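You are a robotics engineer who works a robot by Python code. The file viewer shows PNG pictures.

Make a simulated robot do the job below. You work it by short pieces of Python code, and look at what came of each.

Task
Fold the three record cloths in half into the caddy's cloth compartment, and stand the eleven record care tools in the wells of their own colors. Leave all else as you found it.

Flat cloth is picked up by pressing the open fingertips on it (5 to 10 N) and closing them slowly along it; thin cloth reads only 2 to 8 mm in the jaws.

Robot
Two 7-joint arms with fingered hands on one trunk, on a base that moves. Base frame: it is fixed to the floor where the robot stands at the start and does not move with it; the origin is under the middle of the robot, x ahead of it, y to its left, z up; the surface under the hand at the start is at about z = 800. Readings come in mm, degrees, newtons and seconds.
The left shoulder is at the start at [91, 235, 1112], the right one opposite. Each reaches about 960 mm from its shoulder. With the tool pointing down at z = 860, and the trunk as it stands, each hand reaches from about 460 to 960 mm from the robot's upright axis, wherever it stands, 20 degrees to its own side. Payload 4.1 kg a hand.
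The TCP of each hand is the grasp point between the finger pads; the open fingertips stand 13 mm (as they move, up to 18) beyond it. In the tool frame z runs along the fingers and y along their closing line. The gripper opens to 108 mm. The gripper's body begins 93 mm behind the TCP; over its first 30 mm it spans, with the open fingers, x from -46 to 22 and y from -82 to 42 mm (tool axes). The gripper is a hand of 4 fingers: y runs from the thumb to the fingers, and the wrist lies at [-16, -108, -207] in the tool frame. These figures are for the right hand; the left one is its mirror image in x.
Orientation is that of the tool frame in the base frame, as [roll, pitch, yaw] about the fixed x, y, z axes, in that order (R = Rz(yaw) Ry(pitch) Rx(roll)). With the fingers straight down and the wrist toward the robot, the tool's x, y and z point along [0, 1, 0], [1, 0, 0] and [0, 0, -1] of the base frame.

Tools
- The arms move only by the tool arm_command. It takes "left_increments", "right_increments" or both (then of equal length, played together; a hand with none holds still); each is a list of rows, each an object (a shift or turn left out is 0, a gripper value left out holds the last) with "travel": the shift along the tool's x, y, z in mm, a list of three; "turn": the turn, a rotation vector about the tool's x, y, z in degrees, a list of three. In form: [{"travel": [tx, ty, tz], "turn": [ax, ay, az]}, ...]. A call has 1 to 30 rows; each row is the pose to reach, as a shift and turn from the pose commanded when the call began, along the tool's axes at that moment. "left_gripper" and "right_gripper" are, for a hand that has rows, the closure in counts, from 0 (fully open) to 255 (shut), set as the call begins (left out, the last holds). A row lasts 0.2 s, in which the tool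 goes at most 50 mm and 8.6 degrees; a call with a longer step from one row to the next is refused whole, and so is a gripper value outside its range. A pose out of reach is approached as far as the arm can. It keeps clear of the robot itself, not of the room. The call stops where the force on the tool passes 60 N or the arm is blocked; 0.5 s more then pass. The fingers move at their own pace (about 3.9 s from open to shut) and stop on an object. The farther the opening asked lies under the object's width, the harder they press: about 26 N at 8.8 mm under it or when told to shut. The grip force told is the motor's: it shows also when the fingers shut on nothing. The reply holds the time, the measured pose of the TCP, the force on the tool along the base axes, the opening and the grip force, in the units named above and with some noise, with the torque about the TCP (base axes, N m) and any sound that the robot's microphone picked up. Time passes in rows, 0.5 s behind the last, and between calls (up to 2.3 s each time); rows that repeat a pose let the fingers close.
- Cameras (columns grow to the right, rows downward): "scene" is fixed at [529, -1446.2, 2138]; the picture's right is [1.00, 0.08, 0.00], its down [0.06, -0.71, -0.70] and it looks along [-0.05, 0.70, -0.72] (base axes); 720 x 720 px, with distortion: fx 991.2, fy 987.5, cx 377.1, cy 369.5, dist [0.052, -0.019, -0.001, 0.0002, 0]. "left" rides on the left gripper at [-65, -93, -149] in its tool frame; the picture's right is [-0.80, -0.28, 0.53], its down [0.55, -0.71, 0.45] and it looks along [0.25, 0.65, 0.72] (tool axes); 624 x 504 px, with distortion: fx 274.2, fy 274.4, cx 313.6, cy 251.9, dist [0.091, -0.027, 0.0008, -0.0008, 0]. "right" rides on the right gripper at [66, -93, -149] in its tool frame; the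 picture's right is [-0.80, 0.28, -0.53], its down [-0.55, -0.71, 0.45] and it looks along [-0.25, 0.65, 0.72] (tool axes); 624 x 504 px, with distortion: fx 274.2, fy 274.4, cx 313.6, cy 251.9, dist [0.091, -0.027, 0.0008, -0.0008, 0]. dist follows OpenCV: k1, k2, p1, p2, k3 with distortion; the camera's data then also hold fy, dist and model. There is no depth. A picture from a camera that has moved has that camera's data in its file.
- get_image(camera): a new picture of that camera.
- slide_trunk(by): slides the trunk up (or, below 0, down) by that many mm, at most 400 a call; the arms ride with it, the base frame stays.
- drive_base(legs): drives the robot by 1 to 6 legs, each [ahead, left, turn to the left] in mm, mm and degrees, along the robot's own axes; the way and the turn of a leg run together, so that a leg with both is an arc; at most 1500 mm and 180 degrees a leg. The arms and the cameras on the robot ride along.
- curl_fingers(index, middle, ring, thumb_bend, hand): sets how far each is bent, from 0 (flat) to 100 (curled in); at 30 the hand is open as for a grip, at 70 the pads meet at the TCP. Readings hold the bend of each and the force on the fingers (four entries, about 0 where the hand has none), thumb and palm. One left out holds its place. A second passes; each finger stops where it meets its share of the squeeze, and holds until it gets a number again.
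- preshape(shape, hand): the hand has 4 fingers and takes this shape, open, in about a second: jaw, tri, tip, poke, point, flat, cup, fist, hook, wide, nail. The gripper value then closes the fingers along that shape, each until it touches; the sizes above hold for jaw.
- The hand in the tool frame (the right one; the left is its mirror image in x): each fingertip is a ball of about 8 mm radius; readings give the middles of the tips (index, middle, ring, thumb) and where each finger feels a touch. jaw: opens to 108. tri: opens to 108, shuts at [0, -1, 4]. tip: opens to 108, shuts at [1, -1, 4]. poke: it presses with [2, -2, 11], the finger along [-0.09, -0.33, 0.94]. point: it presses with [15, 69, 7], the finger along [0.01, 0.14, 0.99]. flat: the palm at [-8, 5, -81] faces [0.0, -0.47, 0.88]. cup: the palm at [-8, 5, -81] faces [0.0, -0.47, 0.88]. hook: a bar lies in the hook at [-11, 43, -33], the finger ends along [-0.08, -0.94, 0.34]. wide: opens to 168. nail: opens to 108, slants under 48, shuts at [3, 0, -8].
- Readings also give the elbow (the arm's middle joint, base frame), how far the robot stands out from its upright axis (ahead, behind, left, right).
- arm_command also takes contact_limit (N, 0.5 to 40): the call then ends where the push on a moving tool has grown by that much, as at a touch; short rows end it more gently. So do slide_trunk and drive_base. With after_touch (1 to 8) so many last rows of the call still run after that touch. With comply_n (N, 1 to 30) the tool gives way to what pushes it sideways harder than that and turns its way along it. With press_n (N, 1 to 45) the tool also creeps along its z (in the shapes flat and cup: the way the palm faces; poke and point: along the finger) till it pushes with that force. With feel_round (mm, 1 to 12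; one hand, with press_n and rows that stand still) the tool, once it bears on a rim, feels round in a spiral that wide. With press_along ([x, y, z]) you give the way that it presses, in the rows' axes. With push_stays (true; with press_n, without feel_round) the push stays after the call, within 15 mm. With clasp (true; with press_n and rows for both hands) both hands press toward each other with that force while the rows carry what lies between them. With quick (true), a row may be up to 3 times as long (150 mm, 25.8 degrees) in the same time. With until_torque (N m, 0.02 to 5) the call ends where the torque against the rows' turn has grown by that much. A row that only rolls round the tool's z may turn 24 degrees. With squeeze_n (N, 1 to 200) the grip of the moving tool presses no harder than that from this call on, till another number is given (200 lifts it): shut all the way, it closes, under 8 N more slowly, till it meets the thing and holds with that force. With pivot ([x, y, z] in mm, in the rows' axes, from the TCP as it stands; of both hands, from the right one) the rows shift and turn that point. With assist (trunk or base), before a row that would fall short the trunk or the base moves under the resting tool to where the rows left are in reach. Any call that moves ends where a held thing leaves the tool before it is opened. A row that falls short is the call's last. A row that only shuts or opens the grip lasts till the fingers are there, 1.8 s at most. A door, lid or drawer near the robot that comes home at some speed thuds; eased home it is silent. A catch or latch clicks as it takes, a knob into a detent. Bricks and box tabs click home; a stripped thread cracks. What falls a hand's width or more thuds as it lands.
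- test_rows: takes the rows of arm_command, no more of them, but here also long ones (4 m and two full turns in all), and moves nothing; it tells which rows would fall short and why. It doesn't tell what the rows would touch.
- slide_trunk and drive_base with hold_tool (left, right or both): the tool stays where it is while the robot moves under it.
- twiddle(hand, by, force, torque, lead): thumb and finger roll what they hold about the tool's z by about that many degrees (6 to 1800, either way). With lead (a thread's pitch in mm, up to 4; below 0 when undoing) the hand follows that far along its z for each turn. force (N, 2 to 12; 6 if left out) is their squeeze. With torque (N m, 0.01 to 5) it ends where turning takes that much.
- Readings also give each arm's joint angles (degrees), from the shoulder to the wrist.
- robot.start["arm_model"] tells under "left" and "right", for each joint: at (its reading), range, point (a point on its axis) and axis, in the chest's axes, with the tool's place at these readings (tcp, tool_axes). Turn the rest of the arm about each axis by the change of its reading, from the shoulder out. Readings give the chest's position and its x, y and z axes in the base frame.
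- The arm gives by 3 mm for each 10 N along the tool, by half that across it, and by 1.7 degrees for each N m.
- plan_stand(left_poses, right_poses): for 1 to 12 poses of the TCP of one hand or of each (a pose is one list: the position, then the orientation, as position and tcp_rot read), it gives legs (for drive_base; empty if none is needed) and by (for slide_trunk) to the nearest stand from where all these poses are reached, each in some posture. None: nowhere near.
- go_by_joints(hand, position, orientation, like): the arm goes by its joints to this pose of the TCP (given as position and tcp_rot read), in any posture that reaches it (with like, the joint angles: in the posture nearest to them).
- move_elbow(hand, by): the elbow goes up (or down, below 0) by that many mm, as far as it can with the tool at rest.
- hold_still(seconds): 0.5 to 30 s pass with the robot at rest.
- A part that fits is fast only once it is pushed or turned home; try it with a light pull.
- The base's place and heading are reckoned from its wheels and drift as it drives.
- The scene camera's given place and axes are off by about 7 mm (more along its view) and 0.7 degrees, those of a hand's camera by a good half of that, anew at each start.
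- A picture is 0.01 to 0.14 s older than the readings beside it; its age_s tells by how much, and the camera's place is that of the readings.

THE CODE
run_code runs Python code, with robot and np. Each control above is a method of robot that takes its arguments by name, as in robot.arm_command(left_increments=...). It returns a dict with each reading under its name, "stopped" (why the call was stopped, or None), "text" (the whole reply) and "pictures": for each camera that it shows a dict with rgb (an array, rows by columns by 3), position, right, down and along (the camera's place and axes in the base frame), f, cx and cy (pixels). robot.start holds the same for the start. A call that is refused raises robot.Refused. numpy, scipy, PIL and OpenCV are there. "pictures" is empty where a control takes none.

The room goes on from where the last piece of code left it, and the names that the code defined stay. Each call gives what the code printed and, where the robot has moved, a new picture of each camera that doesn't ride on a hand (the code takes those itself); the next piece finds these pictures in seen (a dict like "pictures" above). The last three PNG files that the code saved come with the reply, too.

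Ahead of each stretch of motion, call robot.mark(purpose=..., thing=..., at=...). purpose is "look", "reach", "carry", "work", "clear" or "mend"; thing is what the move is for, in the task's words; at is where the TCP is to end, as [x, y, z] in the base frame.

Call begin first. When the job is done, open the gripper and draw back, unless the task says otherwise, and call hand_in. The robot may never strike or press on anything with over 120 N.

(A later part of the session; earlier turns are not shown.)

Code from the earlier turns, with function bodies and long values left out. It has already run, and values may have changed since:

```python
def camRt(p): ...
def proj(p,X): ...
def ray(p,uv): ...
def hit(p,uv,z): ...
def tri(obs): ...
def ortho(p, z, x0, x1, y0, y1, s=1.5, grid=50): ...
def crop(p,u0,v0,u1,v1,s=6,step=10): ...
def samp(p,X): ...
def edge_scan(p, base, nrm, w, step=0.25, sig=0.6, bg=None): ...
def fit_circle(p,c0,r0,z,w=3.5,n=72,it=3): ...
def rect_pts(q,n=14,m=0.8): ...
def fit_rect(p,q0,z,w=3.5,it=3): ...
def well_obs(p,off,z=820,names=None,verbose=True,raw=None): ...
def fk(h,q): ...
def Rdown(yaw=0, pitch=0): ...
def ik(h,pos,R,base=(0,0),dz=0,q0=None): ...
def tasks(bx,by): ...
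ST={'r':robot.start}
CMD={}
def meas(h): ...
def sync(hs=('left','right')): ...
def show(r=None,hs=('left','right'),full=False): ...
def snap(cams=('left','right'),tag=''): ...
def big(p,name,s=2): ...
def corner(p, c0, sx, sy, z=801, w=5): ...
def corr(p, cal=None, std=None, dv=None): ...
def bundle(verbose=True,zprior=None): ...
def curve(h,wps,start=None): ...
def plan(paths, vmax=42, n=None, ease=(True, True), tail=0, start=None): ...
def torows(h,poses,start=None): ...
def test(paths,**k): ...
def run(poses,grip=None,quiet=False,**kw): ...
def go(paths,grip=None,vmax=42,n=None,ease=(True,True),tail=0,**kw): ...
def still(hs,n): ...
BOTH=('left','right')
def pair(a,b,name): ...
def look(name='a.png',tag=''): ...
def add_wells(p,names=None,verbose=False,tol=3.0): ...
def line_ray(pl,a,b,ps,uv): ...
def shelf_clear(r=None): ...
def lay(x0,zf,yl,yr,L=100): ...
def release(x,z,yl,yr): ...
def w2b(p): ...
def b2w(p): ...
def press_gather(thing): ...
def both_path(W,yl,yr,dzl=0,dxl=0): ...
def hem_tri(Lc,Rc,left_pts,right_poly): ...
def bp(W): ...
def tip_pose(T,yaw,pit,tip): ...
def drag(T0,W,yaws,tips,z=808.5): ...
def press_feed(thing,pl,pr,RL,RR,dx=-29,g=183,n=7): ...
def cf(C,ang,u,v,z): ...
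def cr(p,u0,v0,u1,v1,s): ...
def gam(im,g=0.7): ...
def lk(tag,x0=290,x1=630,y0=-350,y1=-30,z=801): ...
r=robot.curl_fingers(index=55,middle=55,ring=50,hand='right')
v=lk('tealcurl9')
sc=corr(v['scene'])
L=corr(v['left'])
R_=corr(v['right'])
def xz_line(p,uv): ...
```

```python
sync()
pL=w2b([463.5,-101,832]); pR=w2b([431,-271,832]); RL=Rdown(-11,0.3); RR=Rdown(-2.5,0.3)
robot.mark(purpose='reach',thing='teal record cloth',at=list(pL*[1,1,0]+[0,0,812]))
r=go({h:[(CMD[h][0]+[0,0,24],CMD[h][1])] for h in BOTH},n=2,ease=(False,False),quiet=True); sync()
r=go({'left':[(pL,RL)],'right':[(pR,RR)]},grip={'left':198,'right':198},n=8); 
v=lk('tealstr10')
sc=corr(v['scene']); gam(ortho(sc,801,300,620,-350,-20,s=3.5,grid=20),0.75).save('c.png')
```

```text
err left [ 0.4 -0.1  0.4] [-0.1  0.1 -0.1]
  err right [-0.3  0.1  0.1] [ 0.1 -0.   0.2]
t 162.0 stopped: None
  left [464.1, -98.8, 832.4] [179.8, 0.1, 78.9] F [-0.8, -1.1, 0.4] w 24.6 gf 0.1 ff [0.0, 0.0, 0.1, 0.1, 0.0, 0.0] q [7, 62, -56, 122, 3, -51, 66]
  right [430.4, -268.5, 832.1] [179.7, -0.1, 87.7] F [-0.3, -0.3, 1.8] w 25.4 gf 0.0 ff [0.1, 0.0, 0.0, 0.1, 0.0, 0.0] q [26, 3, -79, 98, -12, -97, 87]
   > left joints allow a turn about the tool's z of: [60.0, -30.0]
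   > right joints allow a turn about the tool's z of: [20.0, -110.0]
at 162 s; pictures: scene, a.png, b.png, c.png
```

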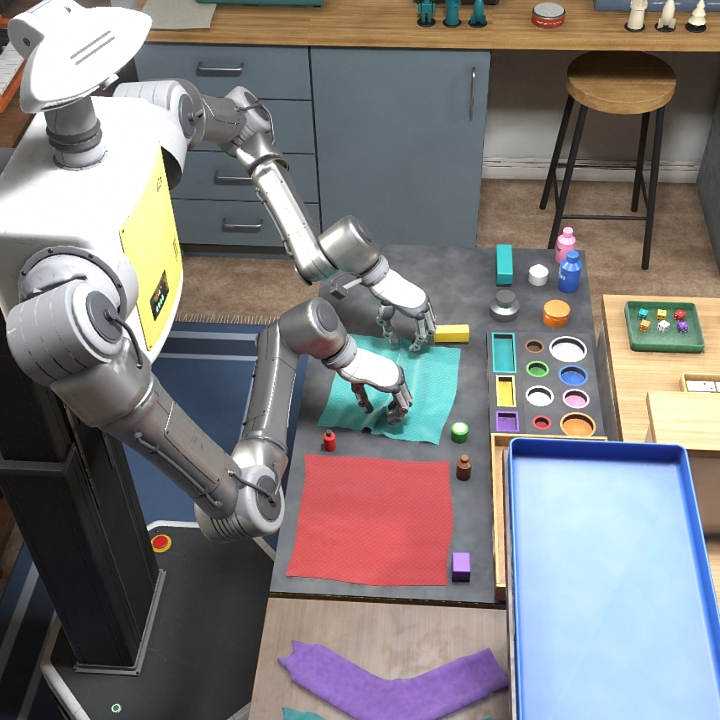

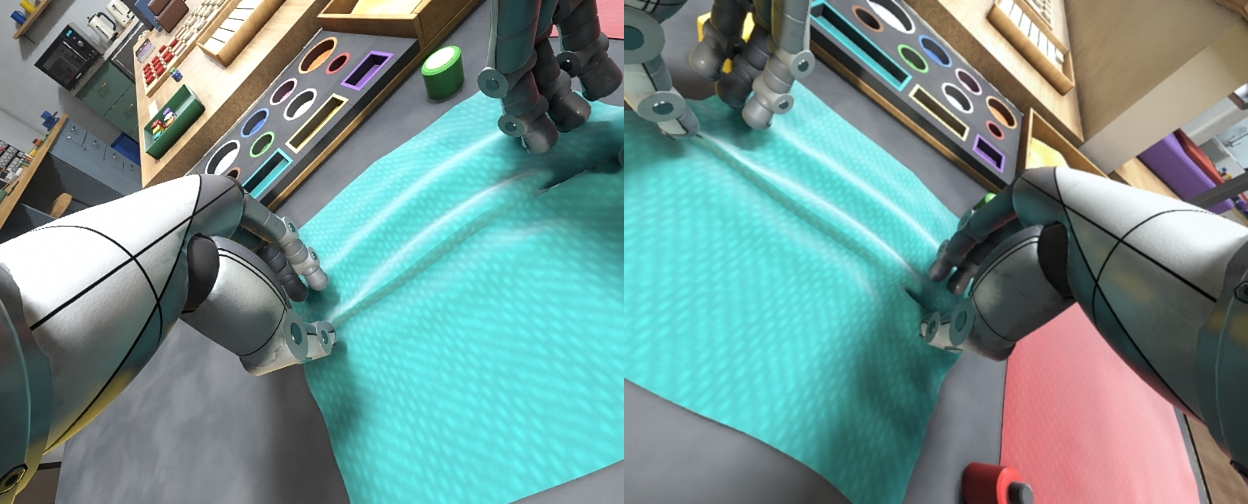

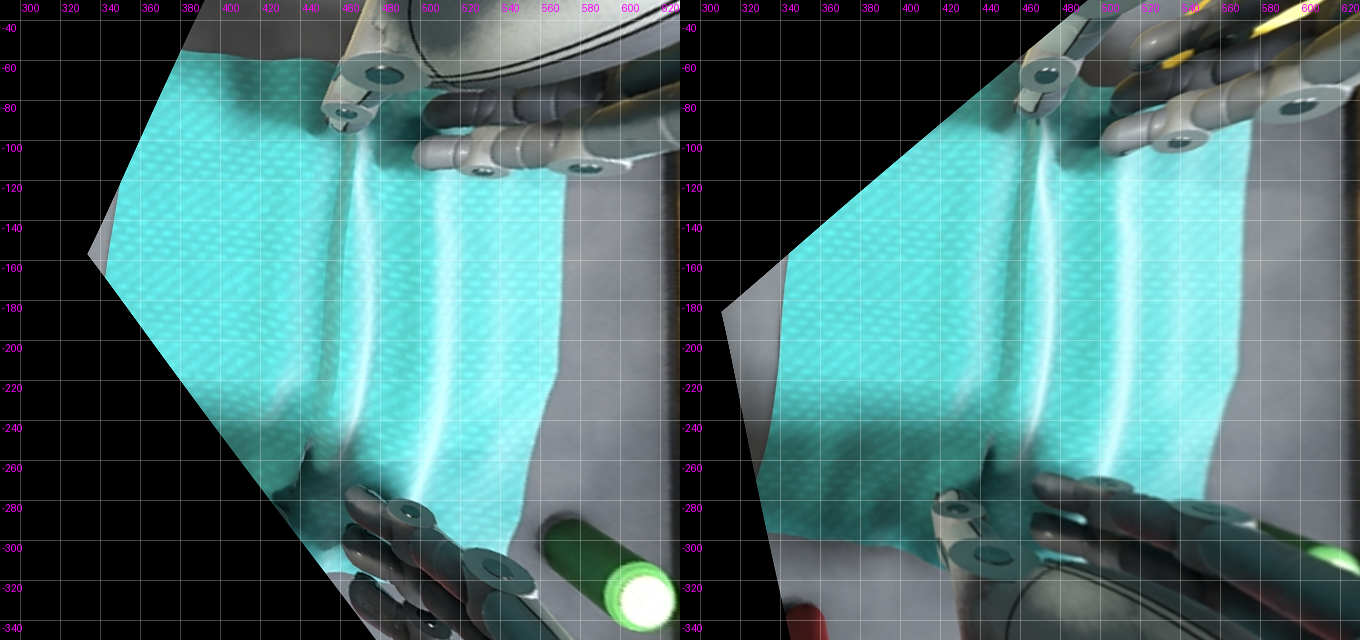

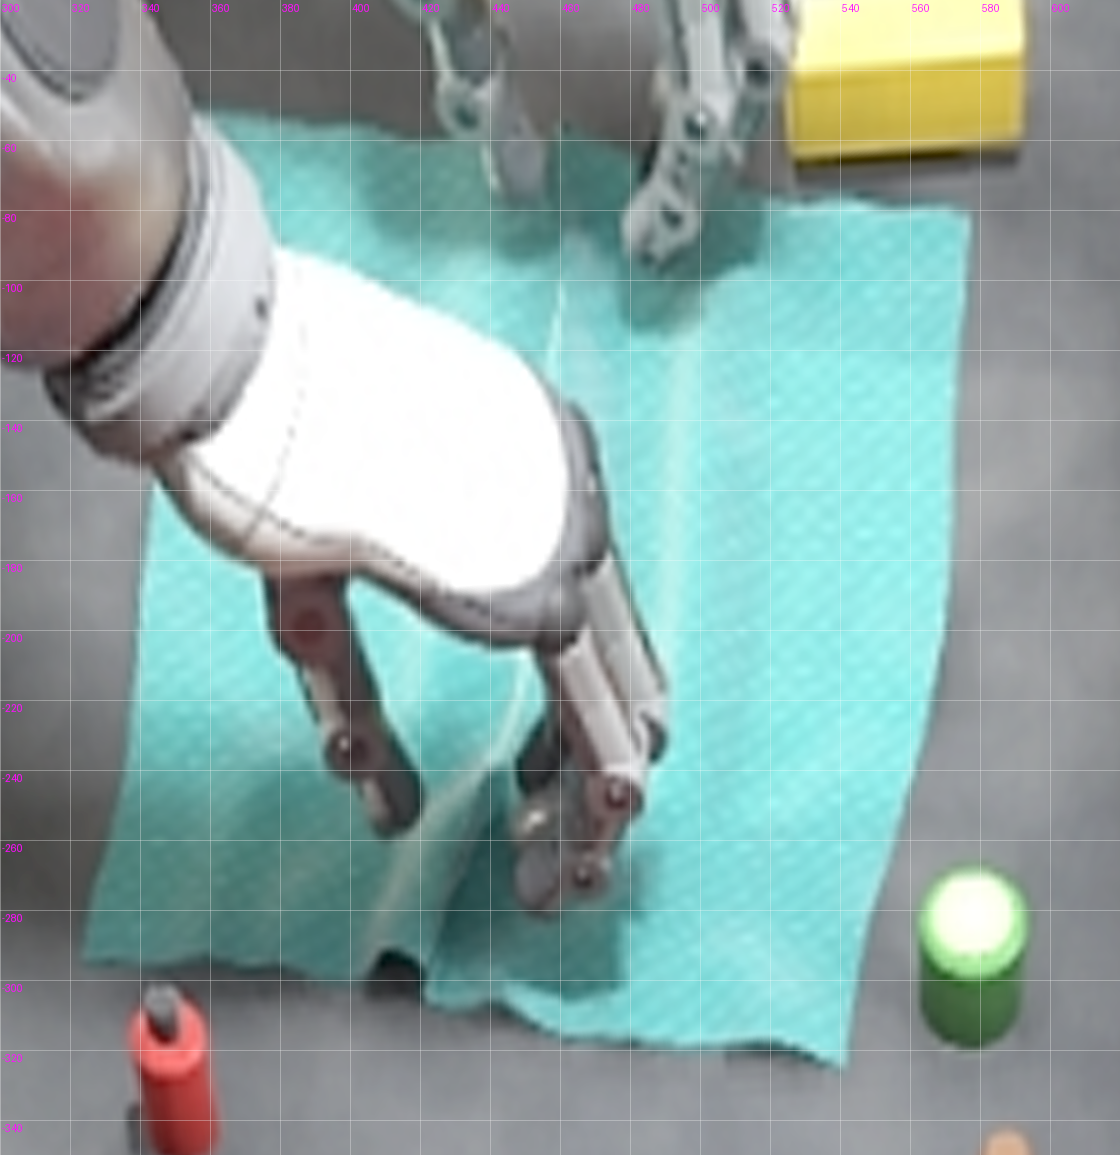

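```python
robot.mark(purpose='work',thing='teal record cloth',at=list(CMD['left'][0]*[1,1,0]+[0,0,812]))
ps=plan({'left':[(CMD['left'][0]*[1,1,0]+[-1,0,812.5],CMD['left'][1])],'right':[(CMD['right'][0]*[1,1,0]+[0,0,810.0],CMD['right'][1])]},n=2,ease=(False,False),tail=3)
r=run(ps,press_n=8,quiet=True); show(full=True)
if min(r['left_ft_force'][2],r['right_ft_force'][2])>5:
    r=run(still(BOTH,2),grip={'left':255,'right':255},press_n=8,quiet=True); show(full=True)
v=lk('tealpinch11')
pair(gam(cr(v['left'],430,20,624,220,4)),gam(cr(v['right'],0,20,194,220,4)),'c.png')
```

```text
t 163.3 stopped: None
  left [463.2, -98.2, 813.3] [179.7, 0.0, 78.9] F [0.8, 2.2, 7.3] w 25.9 gf 0.2 ff [0.1, 0.0, 0.0, 0.0, 0.1, 0.0] q [6, 60, -56, 119, 1, -49, 65]
    tips [[-9.1, 18.3, 4.7], [9.6, 20.9, 3.4], [27.1, 19.9, 0.3], [1.5, -20.9, 3.3]] M [0.09, 0.23, -0.06]
  right [431.1, -268.7, 814.5] [179.6, -0.1, 87.7] F [0.2, -0.5, 2.1] w 25.4 gf 0.0 ff [0.0, 0.0, 0.1, 0.0, 0.1, 0.1] q [26, 3, -80, 95, -13, -94, 88]
    tips [[8.1, 19.8, 3.7], [-10.5, 20.1, 4.2], [-28.5, 19.7, -0.3], [-0.9, -20.8, 2.7]] M [0.0, 0.21, 0.21]
   > left_mean force: [0.77, 1.53, 7.19]
   > right_mean force: [0.49, -0.55, 1.88]
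   > left joints allow a turn about the tool's z of: [330.0, -30.0]
   > right joints allow a turn about the tool's z of: [20.0, -110.0]
at 163 s; pictures: scene, a.png, b.png, c.png
```

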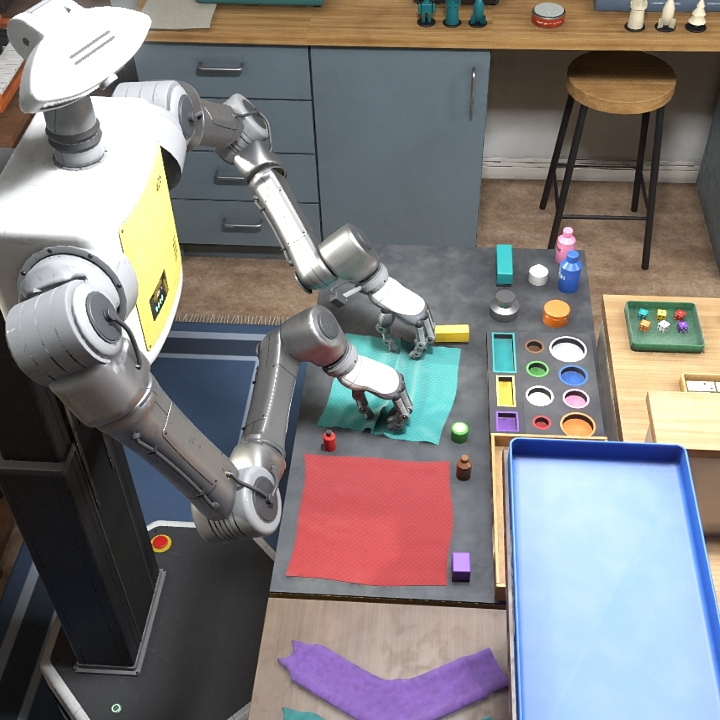

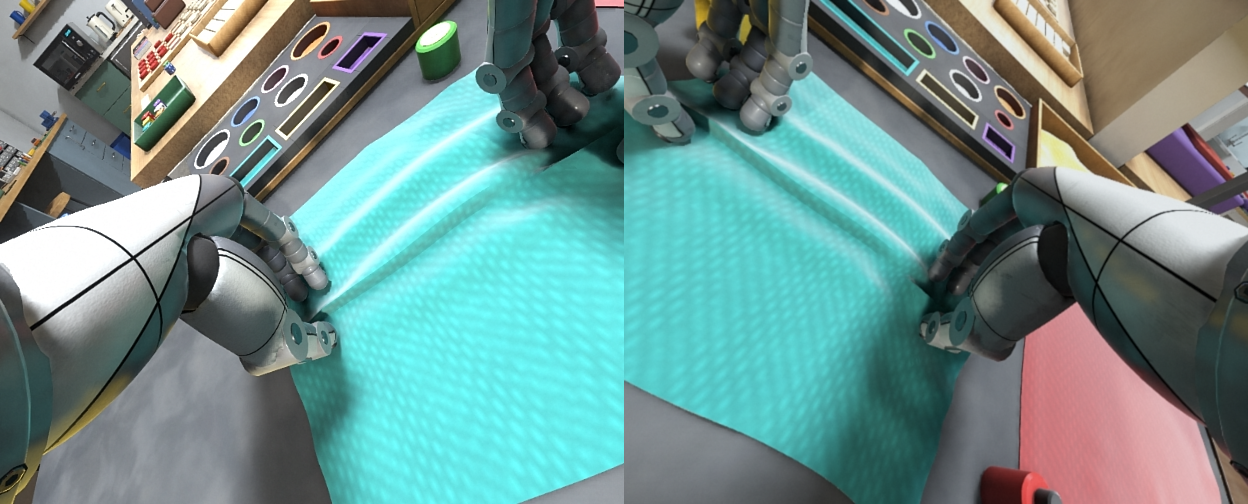

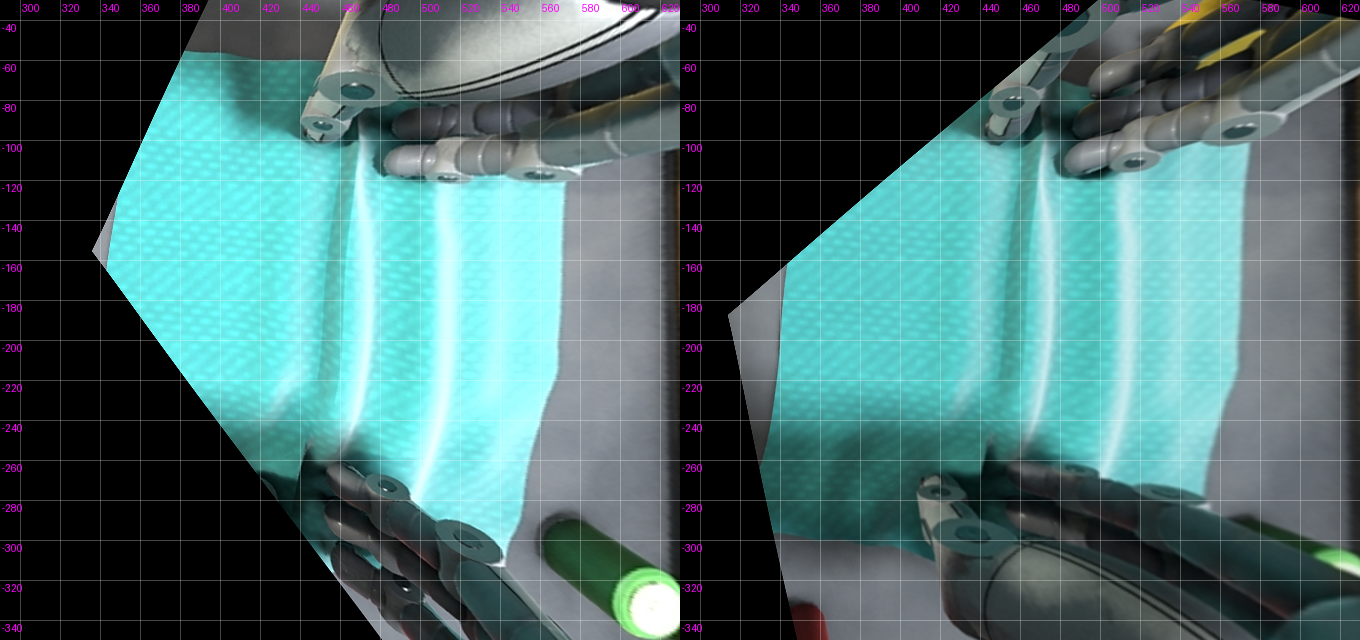

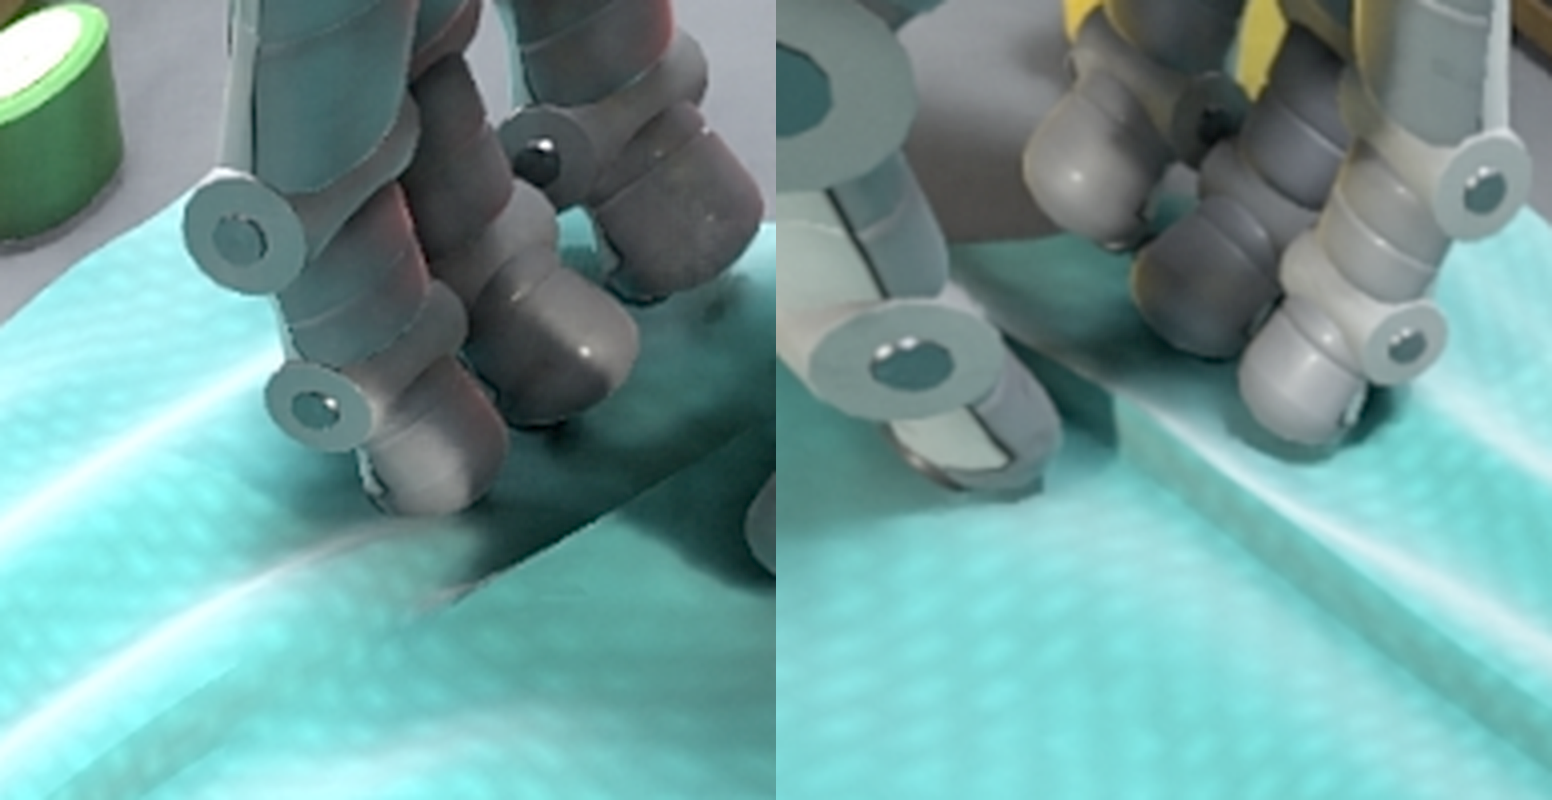

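```python
r=run(still(('right',),3),press_n=9,quiet=True); show(full=True)
if min(r['left_ft_force'][2],r['right_ft_force'][2])>5:
    r=run(still(BOTH,1),grip={'left':255,'right':255},press_n=8,quiet=True); show(full=True)
v=lk('tealpinch11')
pair(gam(cr(v['left'],430,20,624,220,4)),gam(cr(v['right'],0,20,194,220,4)),'c.png')
```

```text
t 164.4 stopped: None
  left [463.0, -98.2, 813.7] [179.9, -0.1, 78.8] F [0.6, 2.1, 8.1] w 23.8 gf 0.1 ff [0.1, 0.0, 0.0, 0.0, 0.0, 0.0] q [6, 60, -56, 119, 2, -49, 65]
    tips [[-7.6, 19.0, 3.2], [9.6, 20.9, 3.4], [27.1, 19.9, 0.3], [1.4, -20.0, 3.0]] M [0.14, 0.35, -0.1]
  right [430.9, -268.7, 813.4] [179.7, -0.1, 87.6] F [0.4, -1.5, 7.6] w 25.7 gf 0.0 ff [0.0, 0.1, 0.0, 0.0, 0.1, 0.0] q [25, 3, -80, 95, -13, -94, 88]
    tips [[9.5, 20.0, 3.8], [-10.5, 20.1, 4.2], [-28.5, 19.7, -0.3], [-1.1, -19.9, 2.5]] M [0.11, 0.24, 0.22]
   > left_mean force: [0.47, 2.35, 8.65]
   > right_mean force: [0.68, -1.37, 6.19]
   > right joints allow a turn about the tool's z of: [20.0, -110.0]
t 166.5 stopped: None
  left [463.5, -97.7, 812.8] [179.7, -0.1, 78.9] F [0.5, 1.6, 6.4] w 0.0 gf 25.9 ff [0.0, 0.6, 0.1, 0.0, 0.1, 0.0] q [6, 60, -55, 119, 1, -49, 65]
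    tips [[-8.9, 1.0, 4.0], [8.1, 1.3, 3.9], [27.0, 0.8, 0.1], [0.0, -12.0, 3.1]] M [0.21, 0.17, 0.11]
  right [430.7, -267.9, 812.9] [179.7, -0.1, 87.7] F [-0.4, 0.2, 3.9] w 1.1 gf 26.1 ff [0.0, 0.0, 0.0, 0.0, 0.1, 0.1] q [25, 3, -80, 95, -13, -94, 88]
    tips [[7.3, 9.3, 1.8], [-12.0, 2.9, 4.2], [-27.4, 3.9, 0.3], [2.3, -2.7, 2.0]] M [0.05, 0.17, 0.21]
   > left_touch: [-, [11.6, 0.1, 13.0], -, -]
   > left joints allow a turn about the tool's z of: [330.0, -30.0]
   > right joints allow a turn about the tool's z of: [20.0, -110.0]
at 167 s; pictures: scene, a.png, b.png, c.png
```

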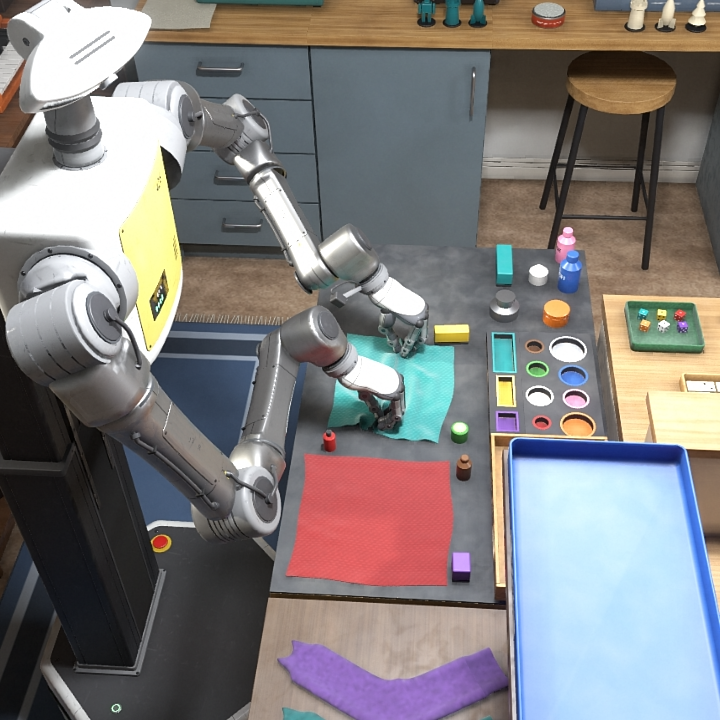

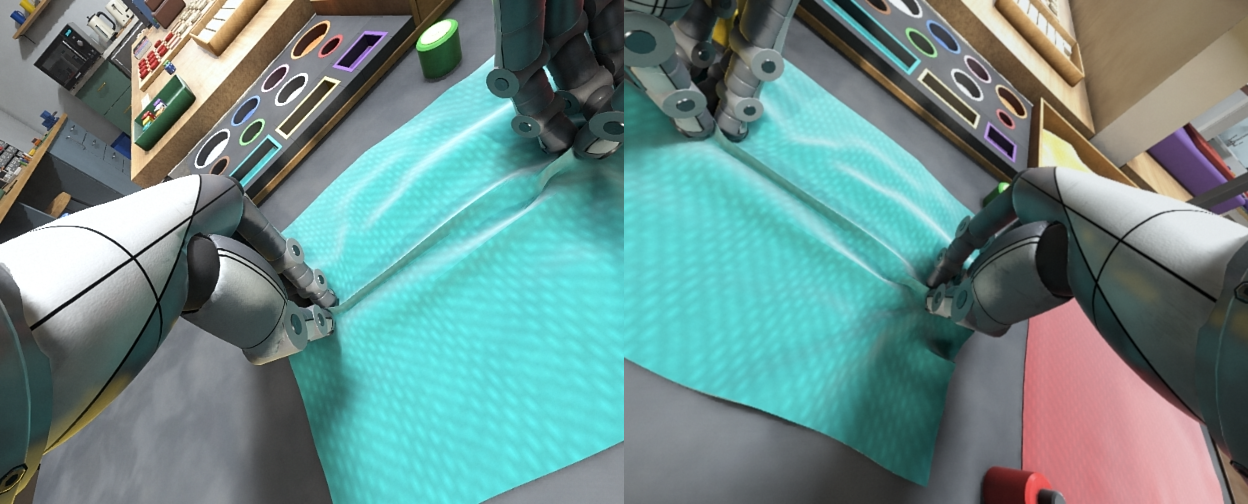

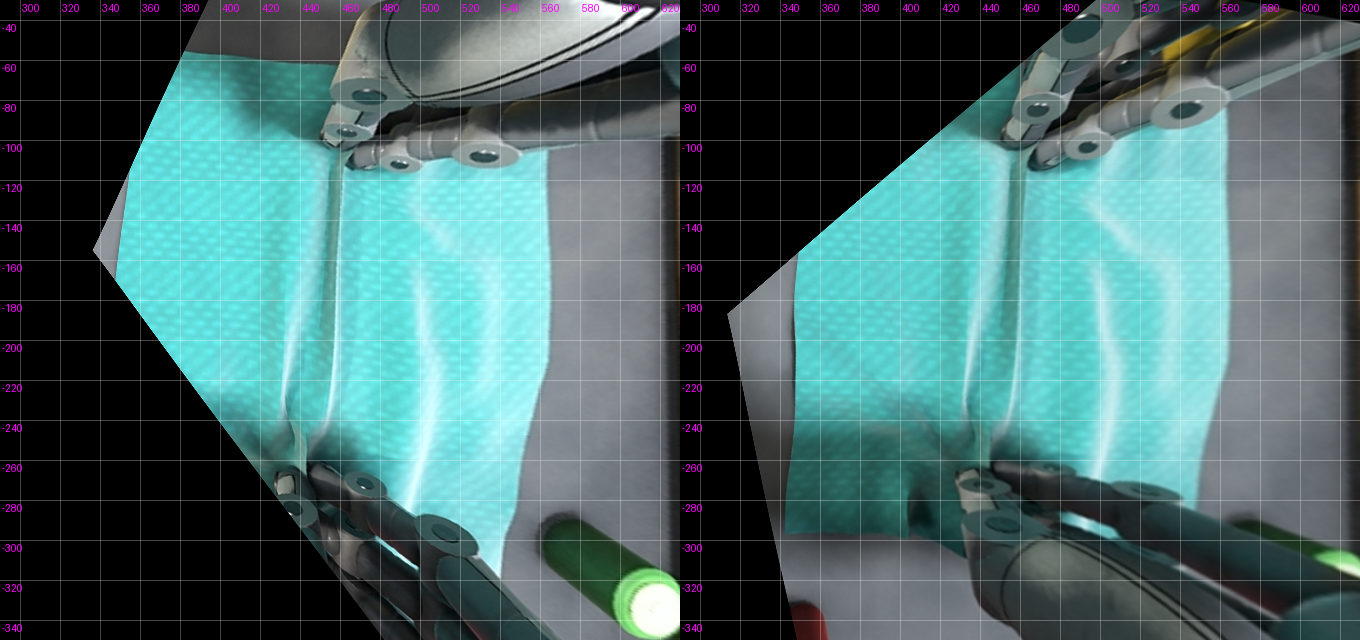

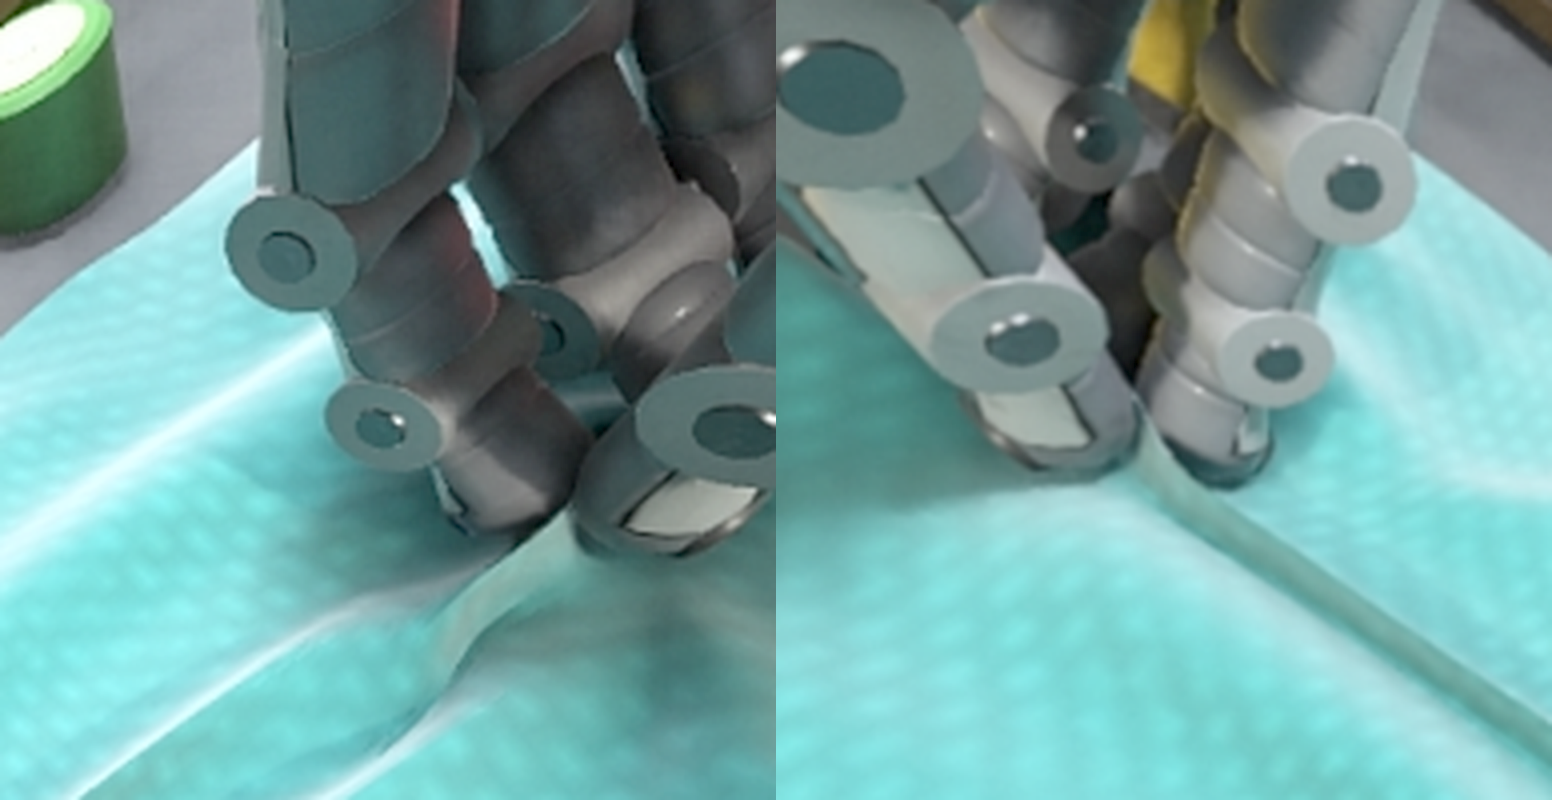

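```python
sync()
l0,r0=CMD['left'],CMD['right']
paths={'left':[(l0[0]+[0,0,45],l0[1]),((472,-100,915),Rdown(-9,0)),((505,-115,980),Rdown(-5,0))],
       'right':[(r0[0]+[0,0,45],r0[1]),((450,-271.5,915),Rdown(0,0)),((505,-288,980),Rdown(5,0))]}
t=test(paths)
robot.mark(purpose='carry',thing='teal record cloth',at=[505,-115,980])
if 'every row' in t['text']:
    r=go(paths,vmax=30); sync()
    v=look('a.png','teallift12')
    gam(cr(v['scene'],300,230,520,470,4.5)).save('b.png')
```

```text
7 rows: every row is in reach
left fingertips at the last pose, as now bent (base frame): [[504.0, -124.0, 974.0], [506.0, -107.0, 974.0], [507.0, -89.0, 978.0], [492.0, -114.0, 975.0]]
right fingertips at the last pose, as now bent (base frame): [[514.0, -280.0, 977.0], [509.0, -300.0, 975.0], [511.0, -315.0, 979.0], [502.0, -287.0, 977.0]]
  err left [-0.7 -0.6 -1.9] [-0.2  0.1 -0.2]
  err right [ 0.4 -0.3 -0.9] [-0.1 -0.2 -0.4]
t 169.0 stopped: None
  left [504.3, -115.6, 978.1] [-179.9, 0.2, 84.8] F [-0.4, 0.2, 0.2] w 0.0 gf 25.9 ff [0.0, 0.0, 0.1, 0.1, 0.0, 0.0] q [21, 67, -50, 138, 21, -71, 69]
  right [505.4, -288.3, 979.1] [179.8, 0.1, 94.6] F [0.2, -1.0, 1.5] w 0.0 gf 25.6 ff [0.1, 0.0, 0.0, 0.0, 0.1, 0.0] q [37, 5, -64, 111, 0, -107, 70]
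   > left joints allow a turn about the tool's z of: [250.0, -40.0]
   > right joints allow a turn about the tool's z of: [10.0, -270.0]
at 169 s; pictures: scene, a.png, b.png
```

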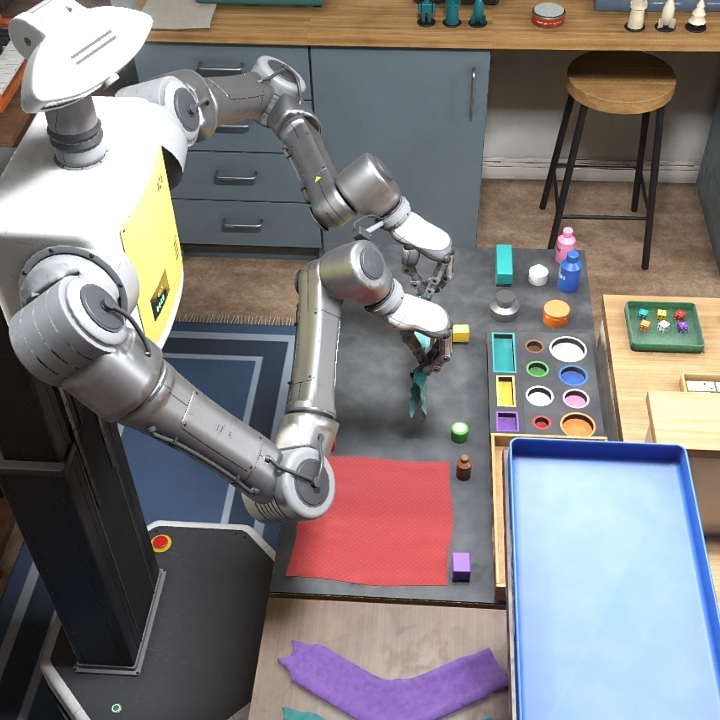

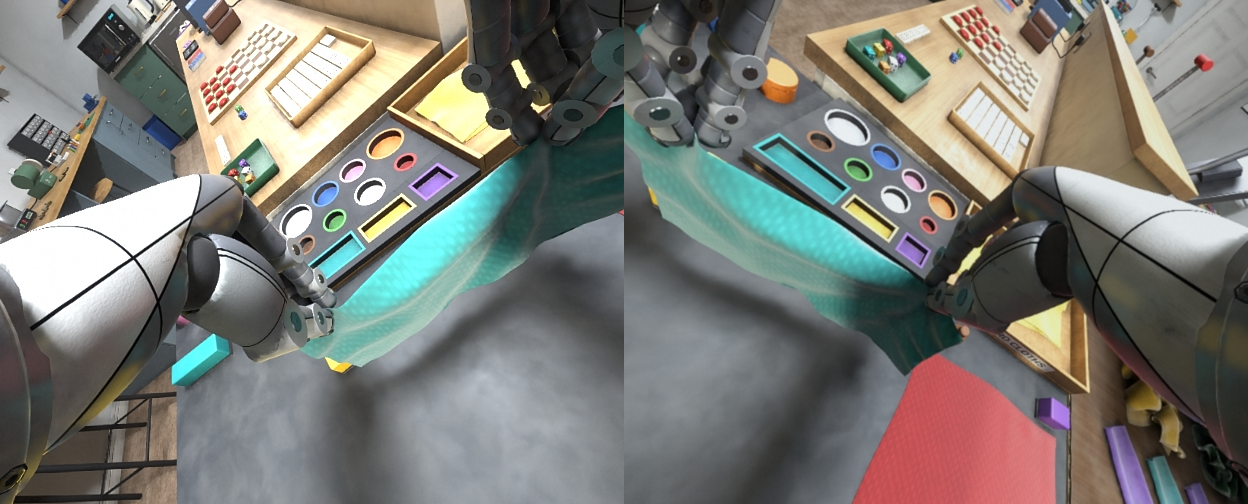

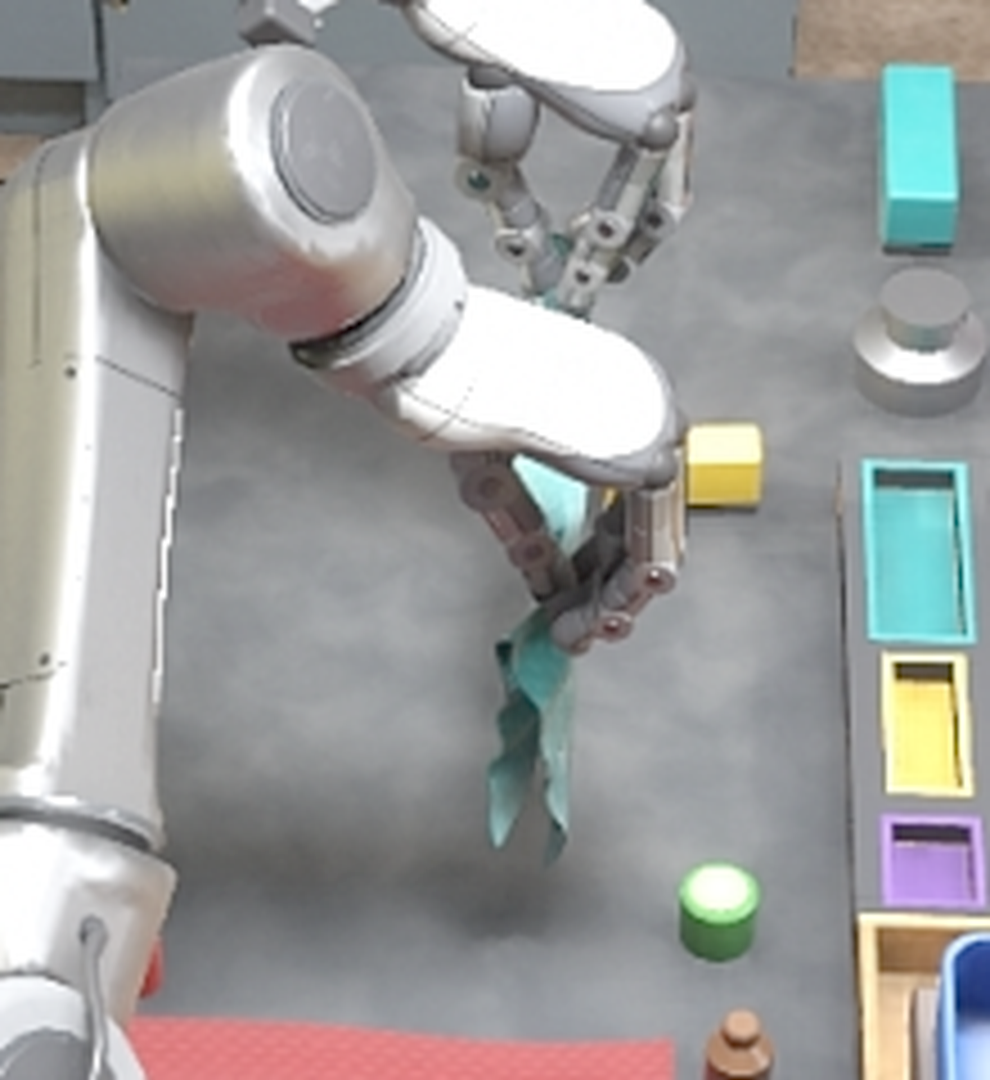

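```python
def bp2(W,half=86.4): return {'left':[((x,y+half,z),Rdown(-5,p)) for x,y,z,p in W],'right':[((x,y-half,z),Rdown(5,p)) for x,y,z,p in W]}
W=[(555,-290,1000,0),(595,-410,1006,0),(625,-466,992,0),(649,-469,956,0),(667,-469,931,0),(698,-469,901,0),(735,-469,871,0),(770,-469,847,0)]
paths=bp2(W)
t=test(paths)
```

```text
15 rows: every row is in reach
left fingertips at the last pose, as now bent (base frame): [[773.0, -390.0, 843.0], [774.0, -374.0, 843.0], [775.0, -354.0, 847.0], [759.0, -381.0, 844.0]]
right fingertips at the last pose, as now bent (base frame): [[780.0, -545.0, 843.0], [775.0, -564.0, 842.0], [776.0, -581.0, 846.0], [769.0, -552.0, 844.0]]
at 171 s; pictures: scene
```

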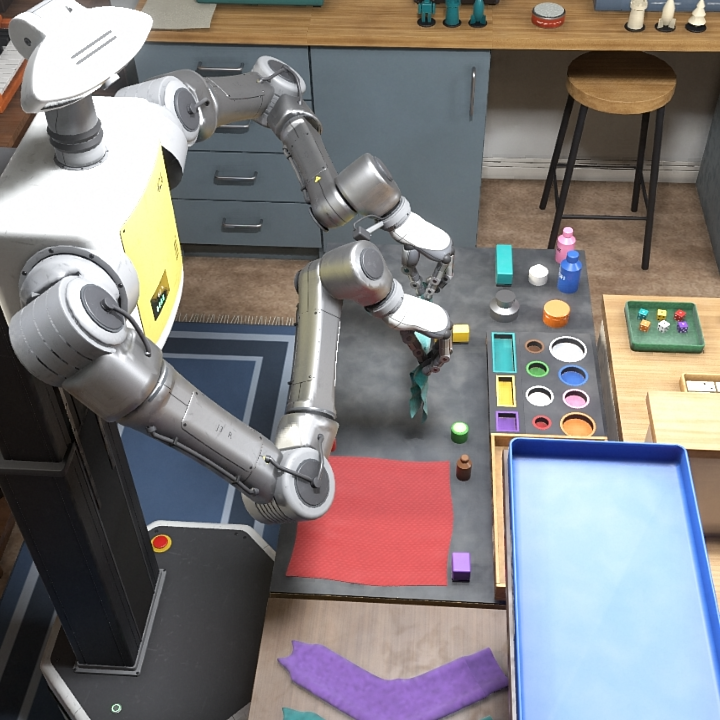

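```python
robot.mark(purpose='carry',thing='teal record cloth',at=[770,-383,847])
r=go(bp2(W[:4]),vmax=34); print(shelf_clear())
v=look('a.png','tealabove13')
gam(cr(v['scene'],400,330,600,630,3.6)).save('b.png')
```

```text
err left [ 1.6  1.3 -0.2] [ 0.3 -0.2  0.3]
  err right [ 0.8  0.8 -0.6] [0.2 0.3 0.1]
t 174.5 stopped: None
  left [650.6, -381.3, 955.8] [179.8, -0.3, 85.3] F [-0.5, -1.1, 0.0] w 0.0 gf 26.3 ff [0.1, 0.1, 0.0, 0.1, 0.0, 0.0] q [50, 26, -65, 102, 19, -84, 74]
  right [649.8, -554.6, 955.4] [-179.7, -0.2, 95.1] F [0.6, 0.4, 0.7] w 0.0 gf 25.5 ff [0.1, 0.0, 0.1, 0.0, 0.0, 0.0] q [34, 37, -46, 111, 21, -80, 55]
   > left joints allow a turn about the tool's z of: [170.0, -40.0]
   > right joints allow a turn about the tool's z of: [30.0, -220.0]
89
at 175 s; pictures: scene, a.png, b.png
```

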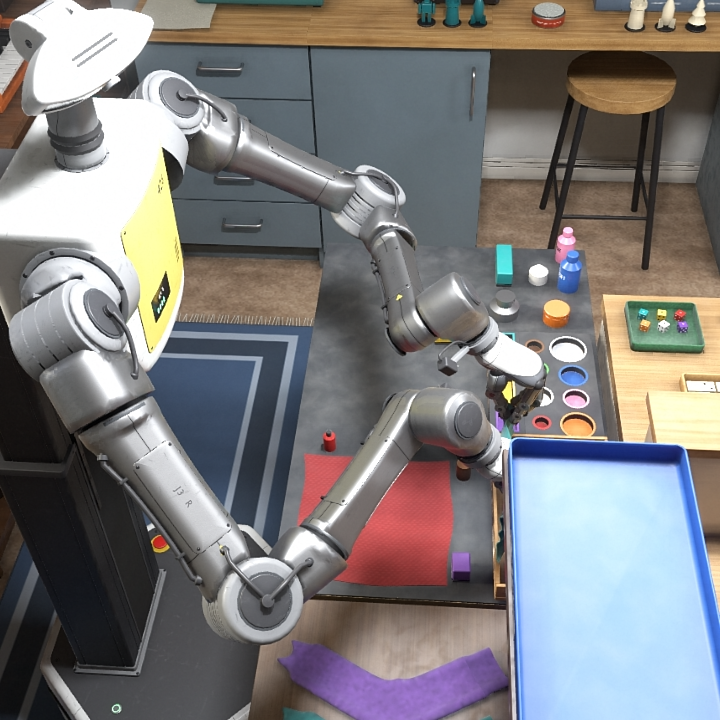

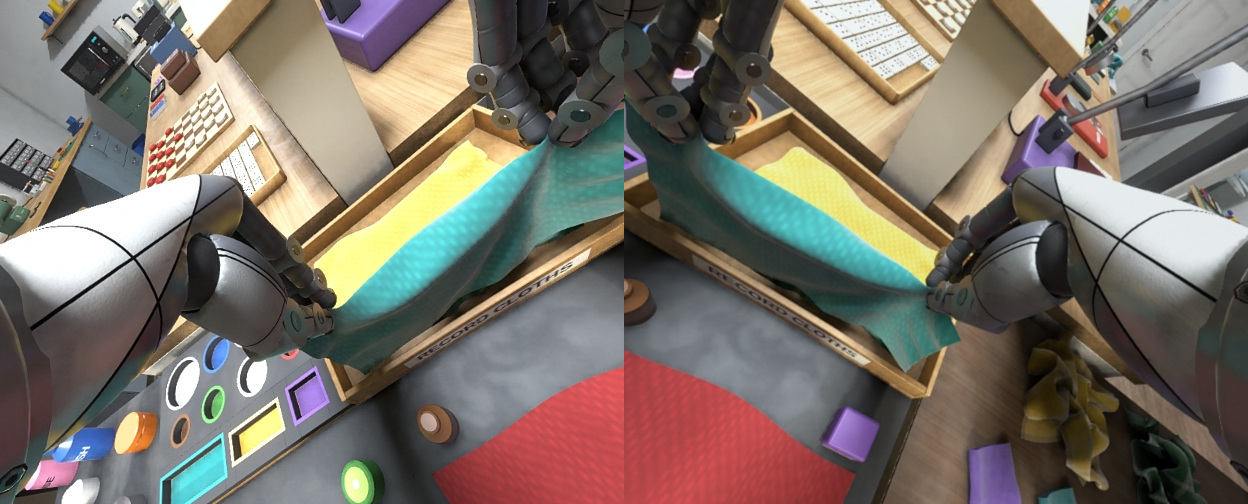

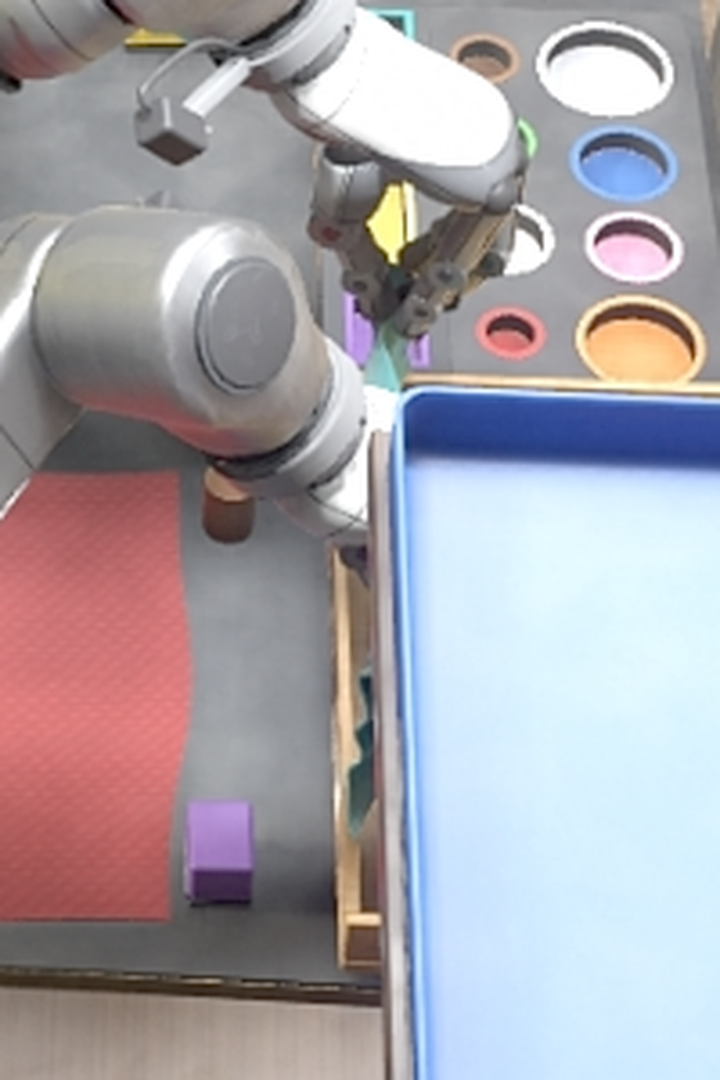

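```python
r=go(bp2([(668,-469,930,0),(700,-469,900,0),(738,-469,870,0),(772,-469,847,0)]),vmax=22); print(shelf_clear())
v=look('a.png','teallay14')
L=corr(v['left']); R_=corr(v['right'])
pair(ortho(L,815,610,850,-650,-300,s=2.4,grid=20),ortho(R_,815,610,850,-650,-300,s=2.4,grid=20),'b.png')
```

```text
err left [ 2.5  1.6 -0.5] [ 0.3 -0.2  0.3]
  err right [ 0.7  0.9 -0.8] [0.2 0.3 0.1]
t 177.4 stopped: None
  left [774.5, -381.0, 846.5] [179.8, -0.3, 85.3] F [-0.7, -0.3, 0.6] w 0.0 gf 26.3 ff [0.0, 0.0, 0.1, 0.1, 0.0, 0.1] q [54, 14, -68, 60, 22, -55, 65]
  right [772.7, -554.5, 846.2] [-179.7, -0.2, 95.1] F [1.4, -1.2, 1.0] w 0.0 gf 26.2 ff [0.0, 0.0, 0.1, 0.0, 0.0, 0.0] q [42, 25, -49, 71, 22, -56, 46]
   > left joints allow a turn about the tool's z of: [40.0, -30.0]
   > right joints allow a turn about the tool's z of: [30.0, -60.0]
100
at 177 s; pictures: scene, a.png, b.png
```

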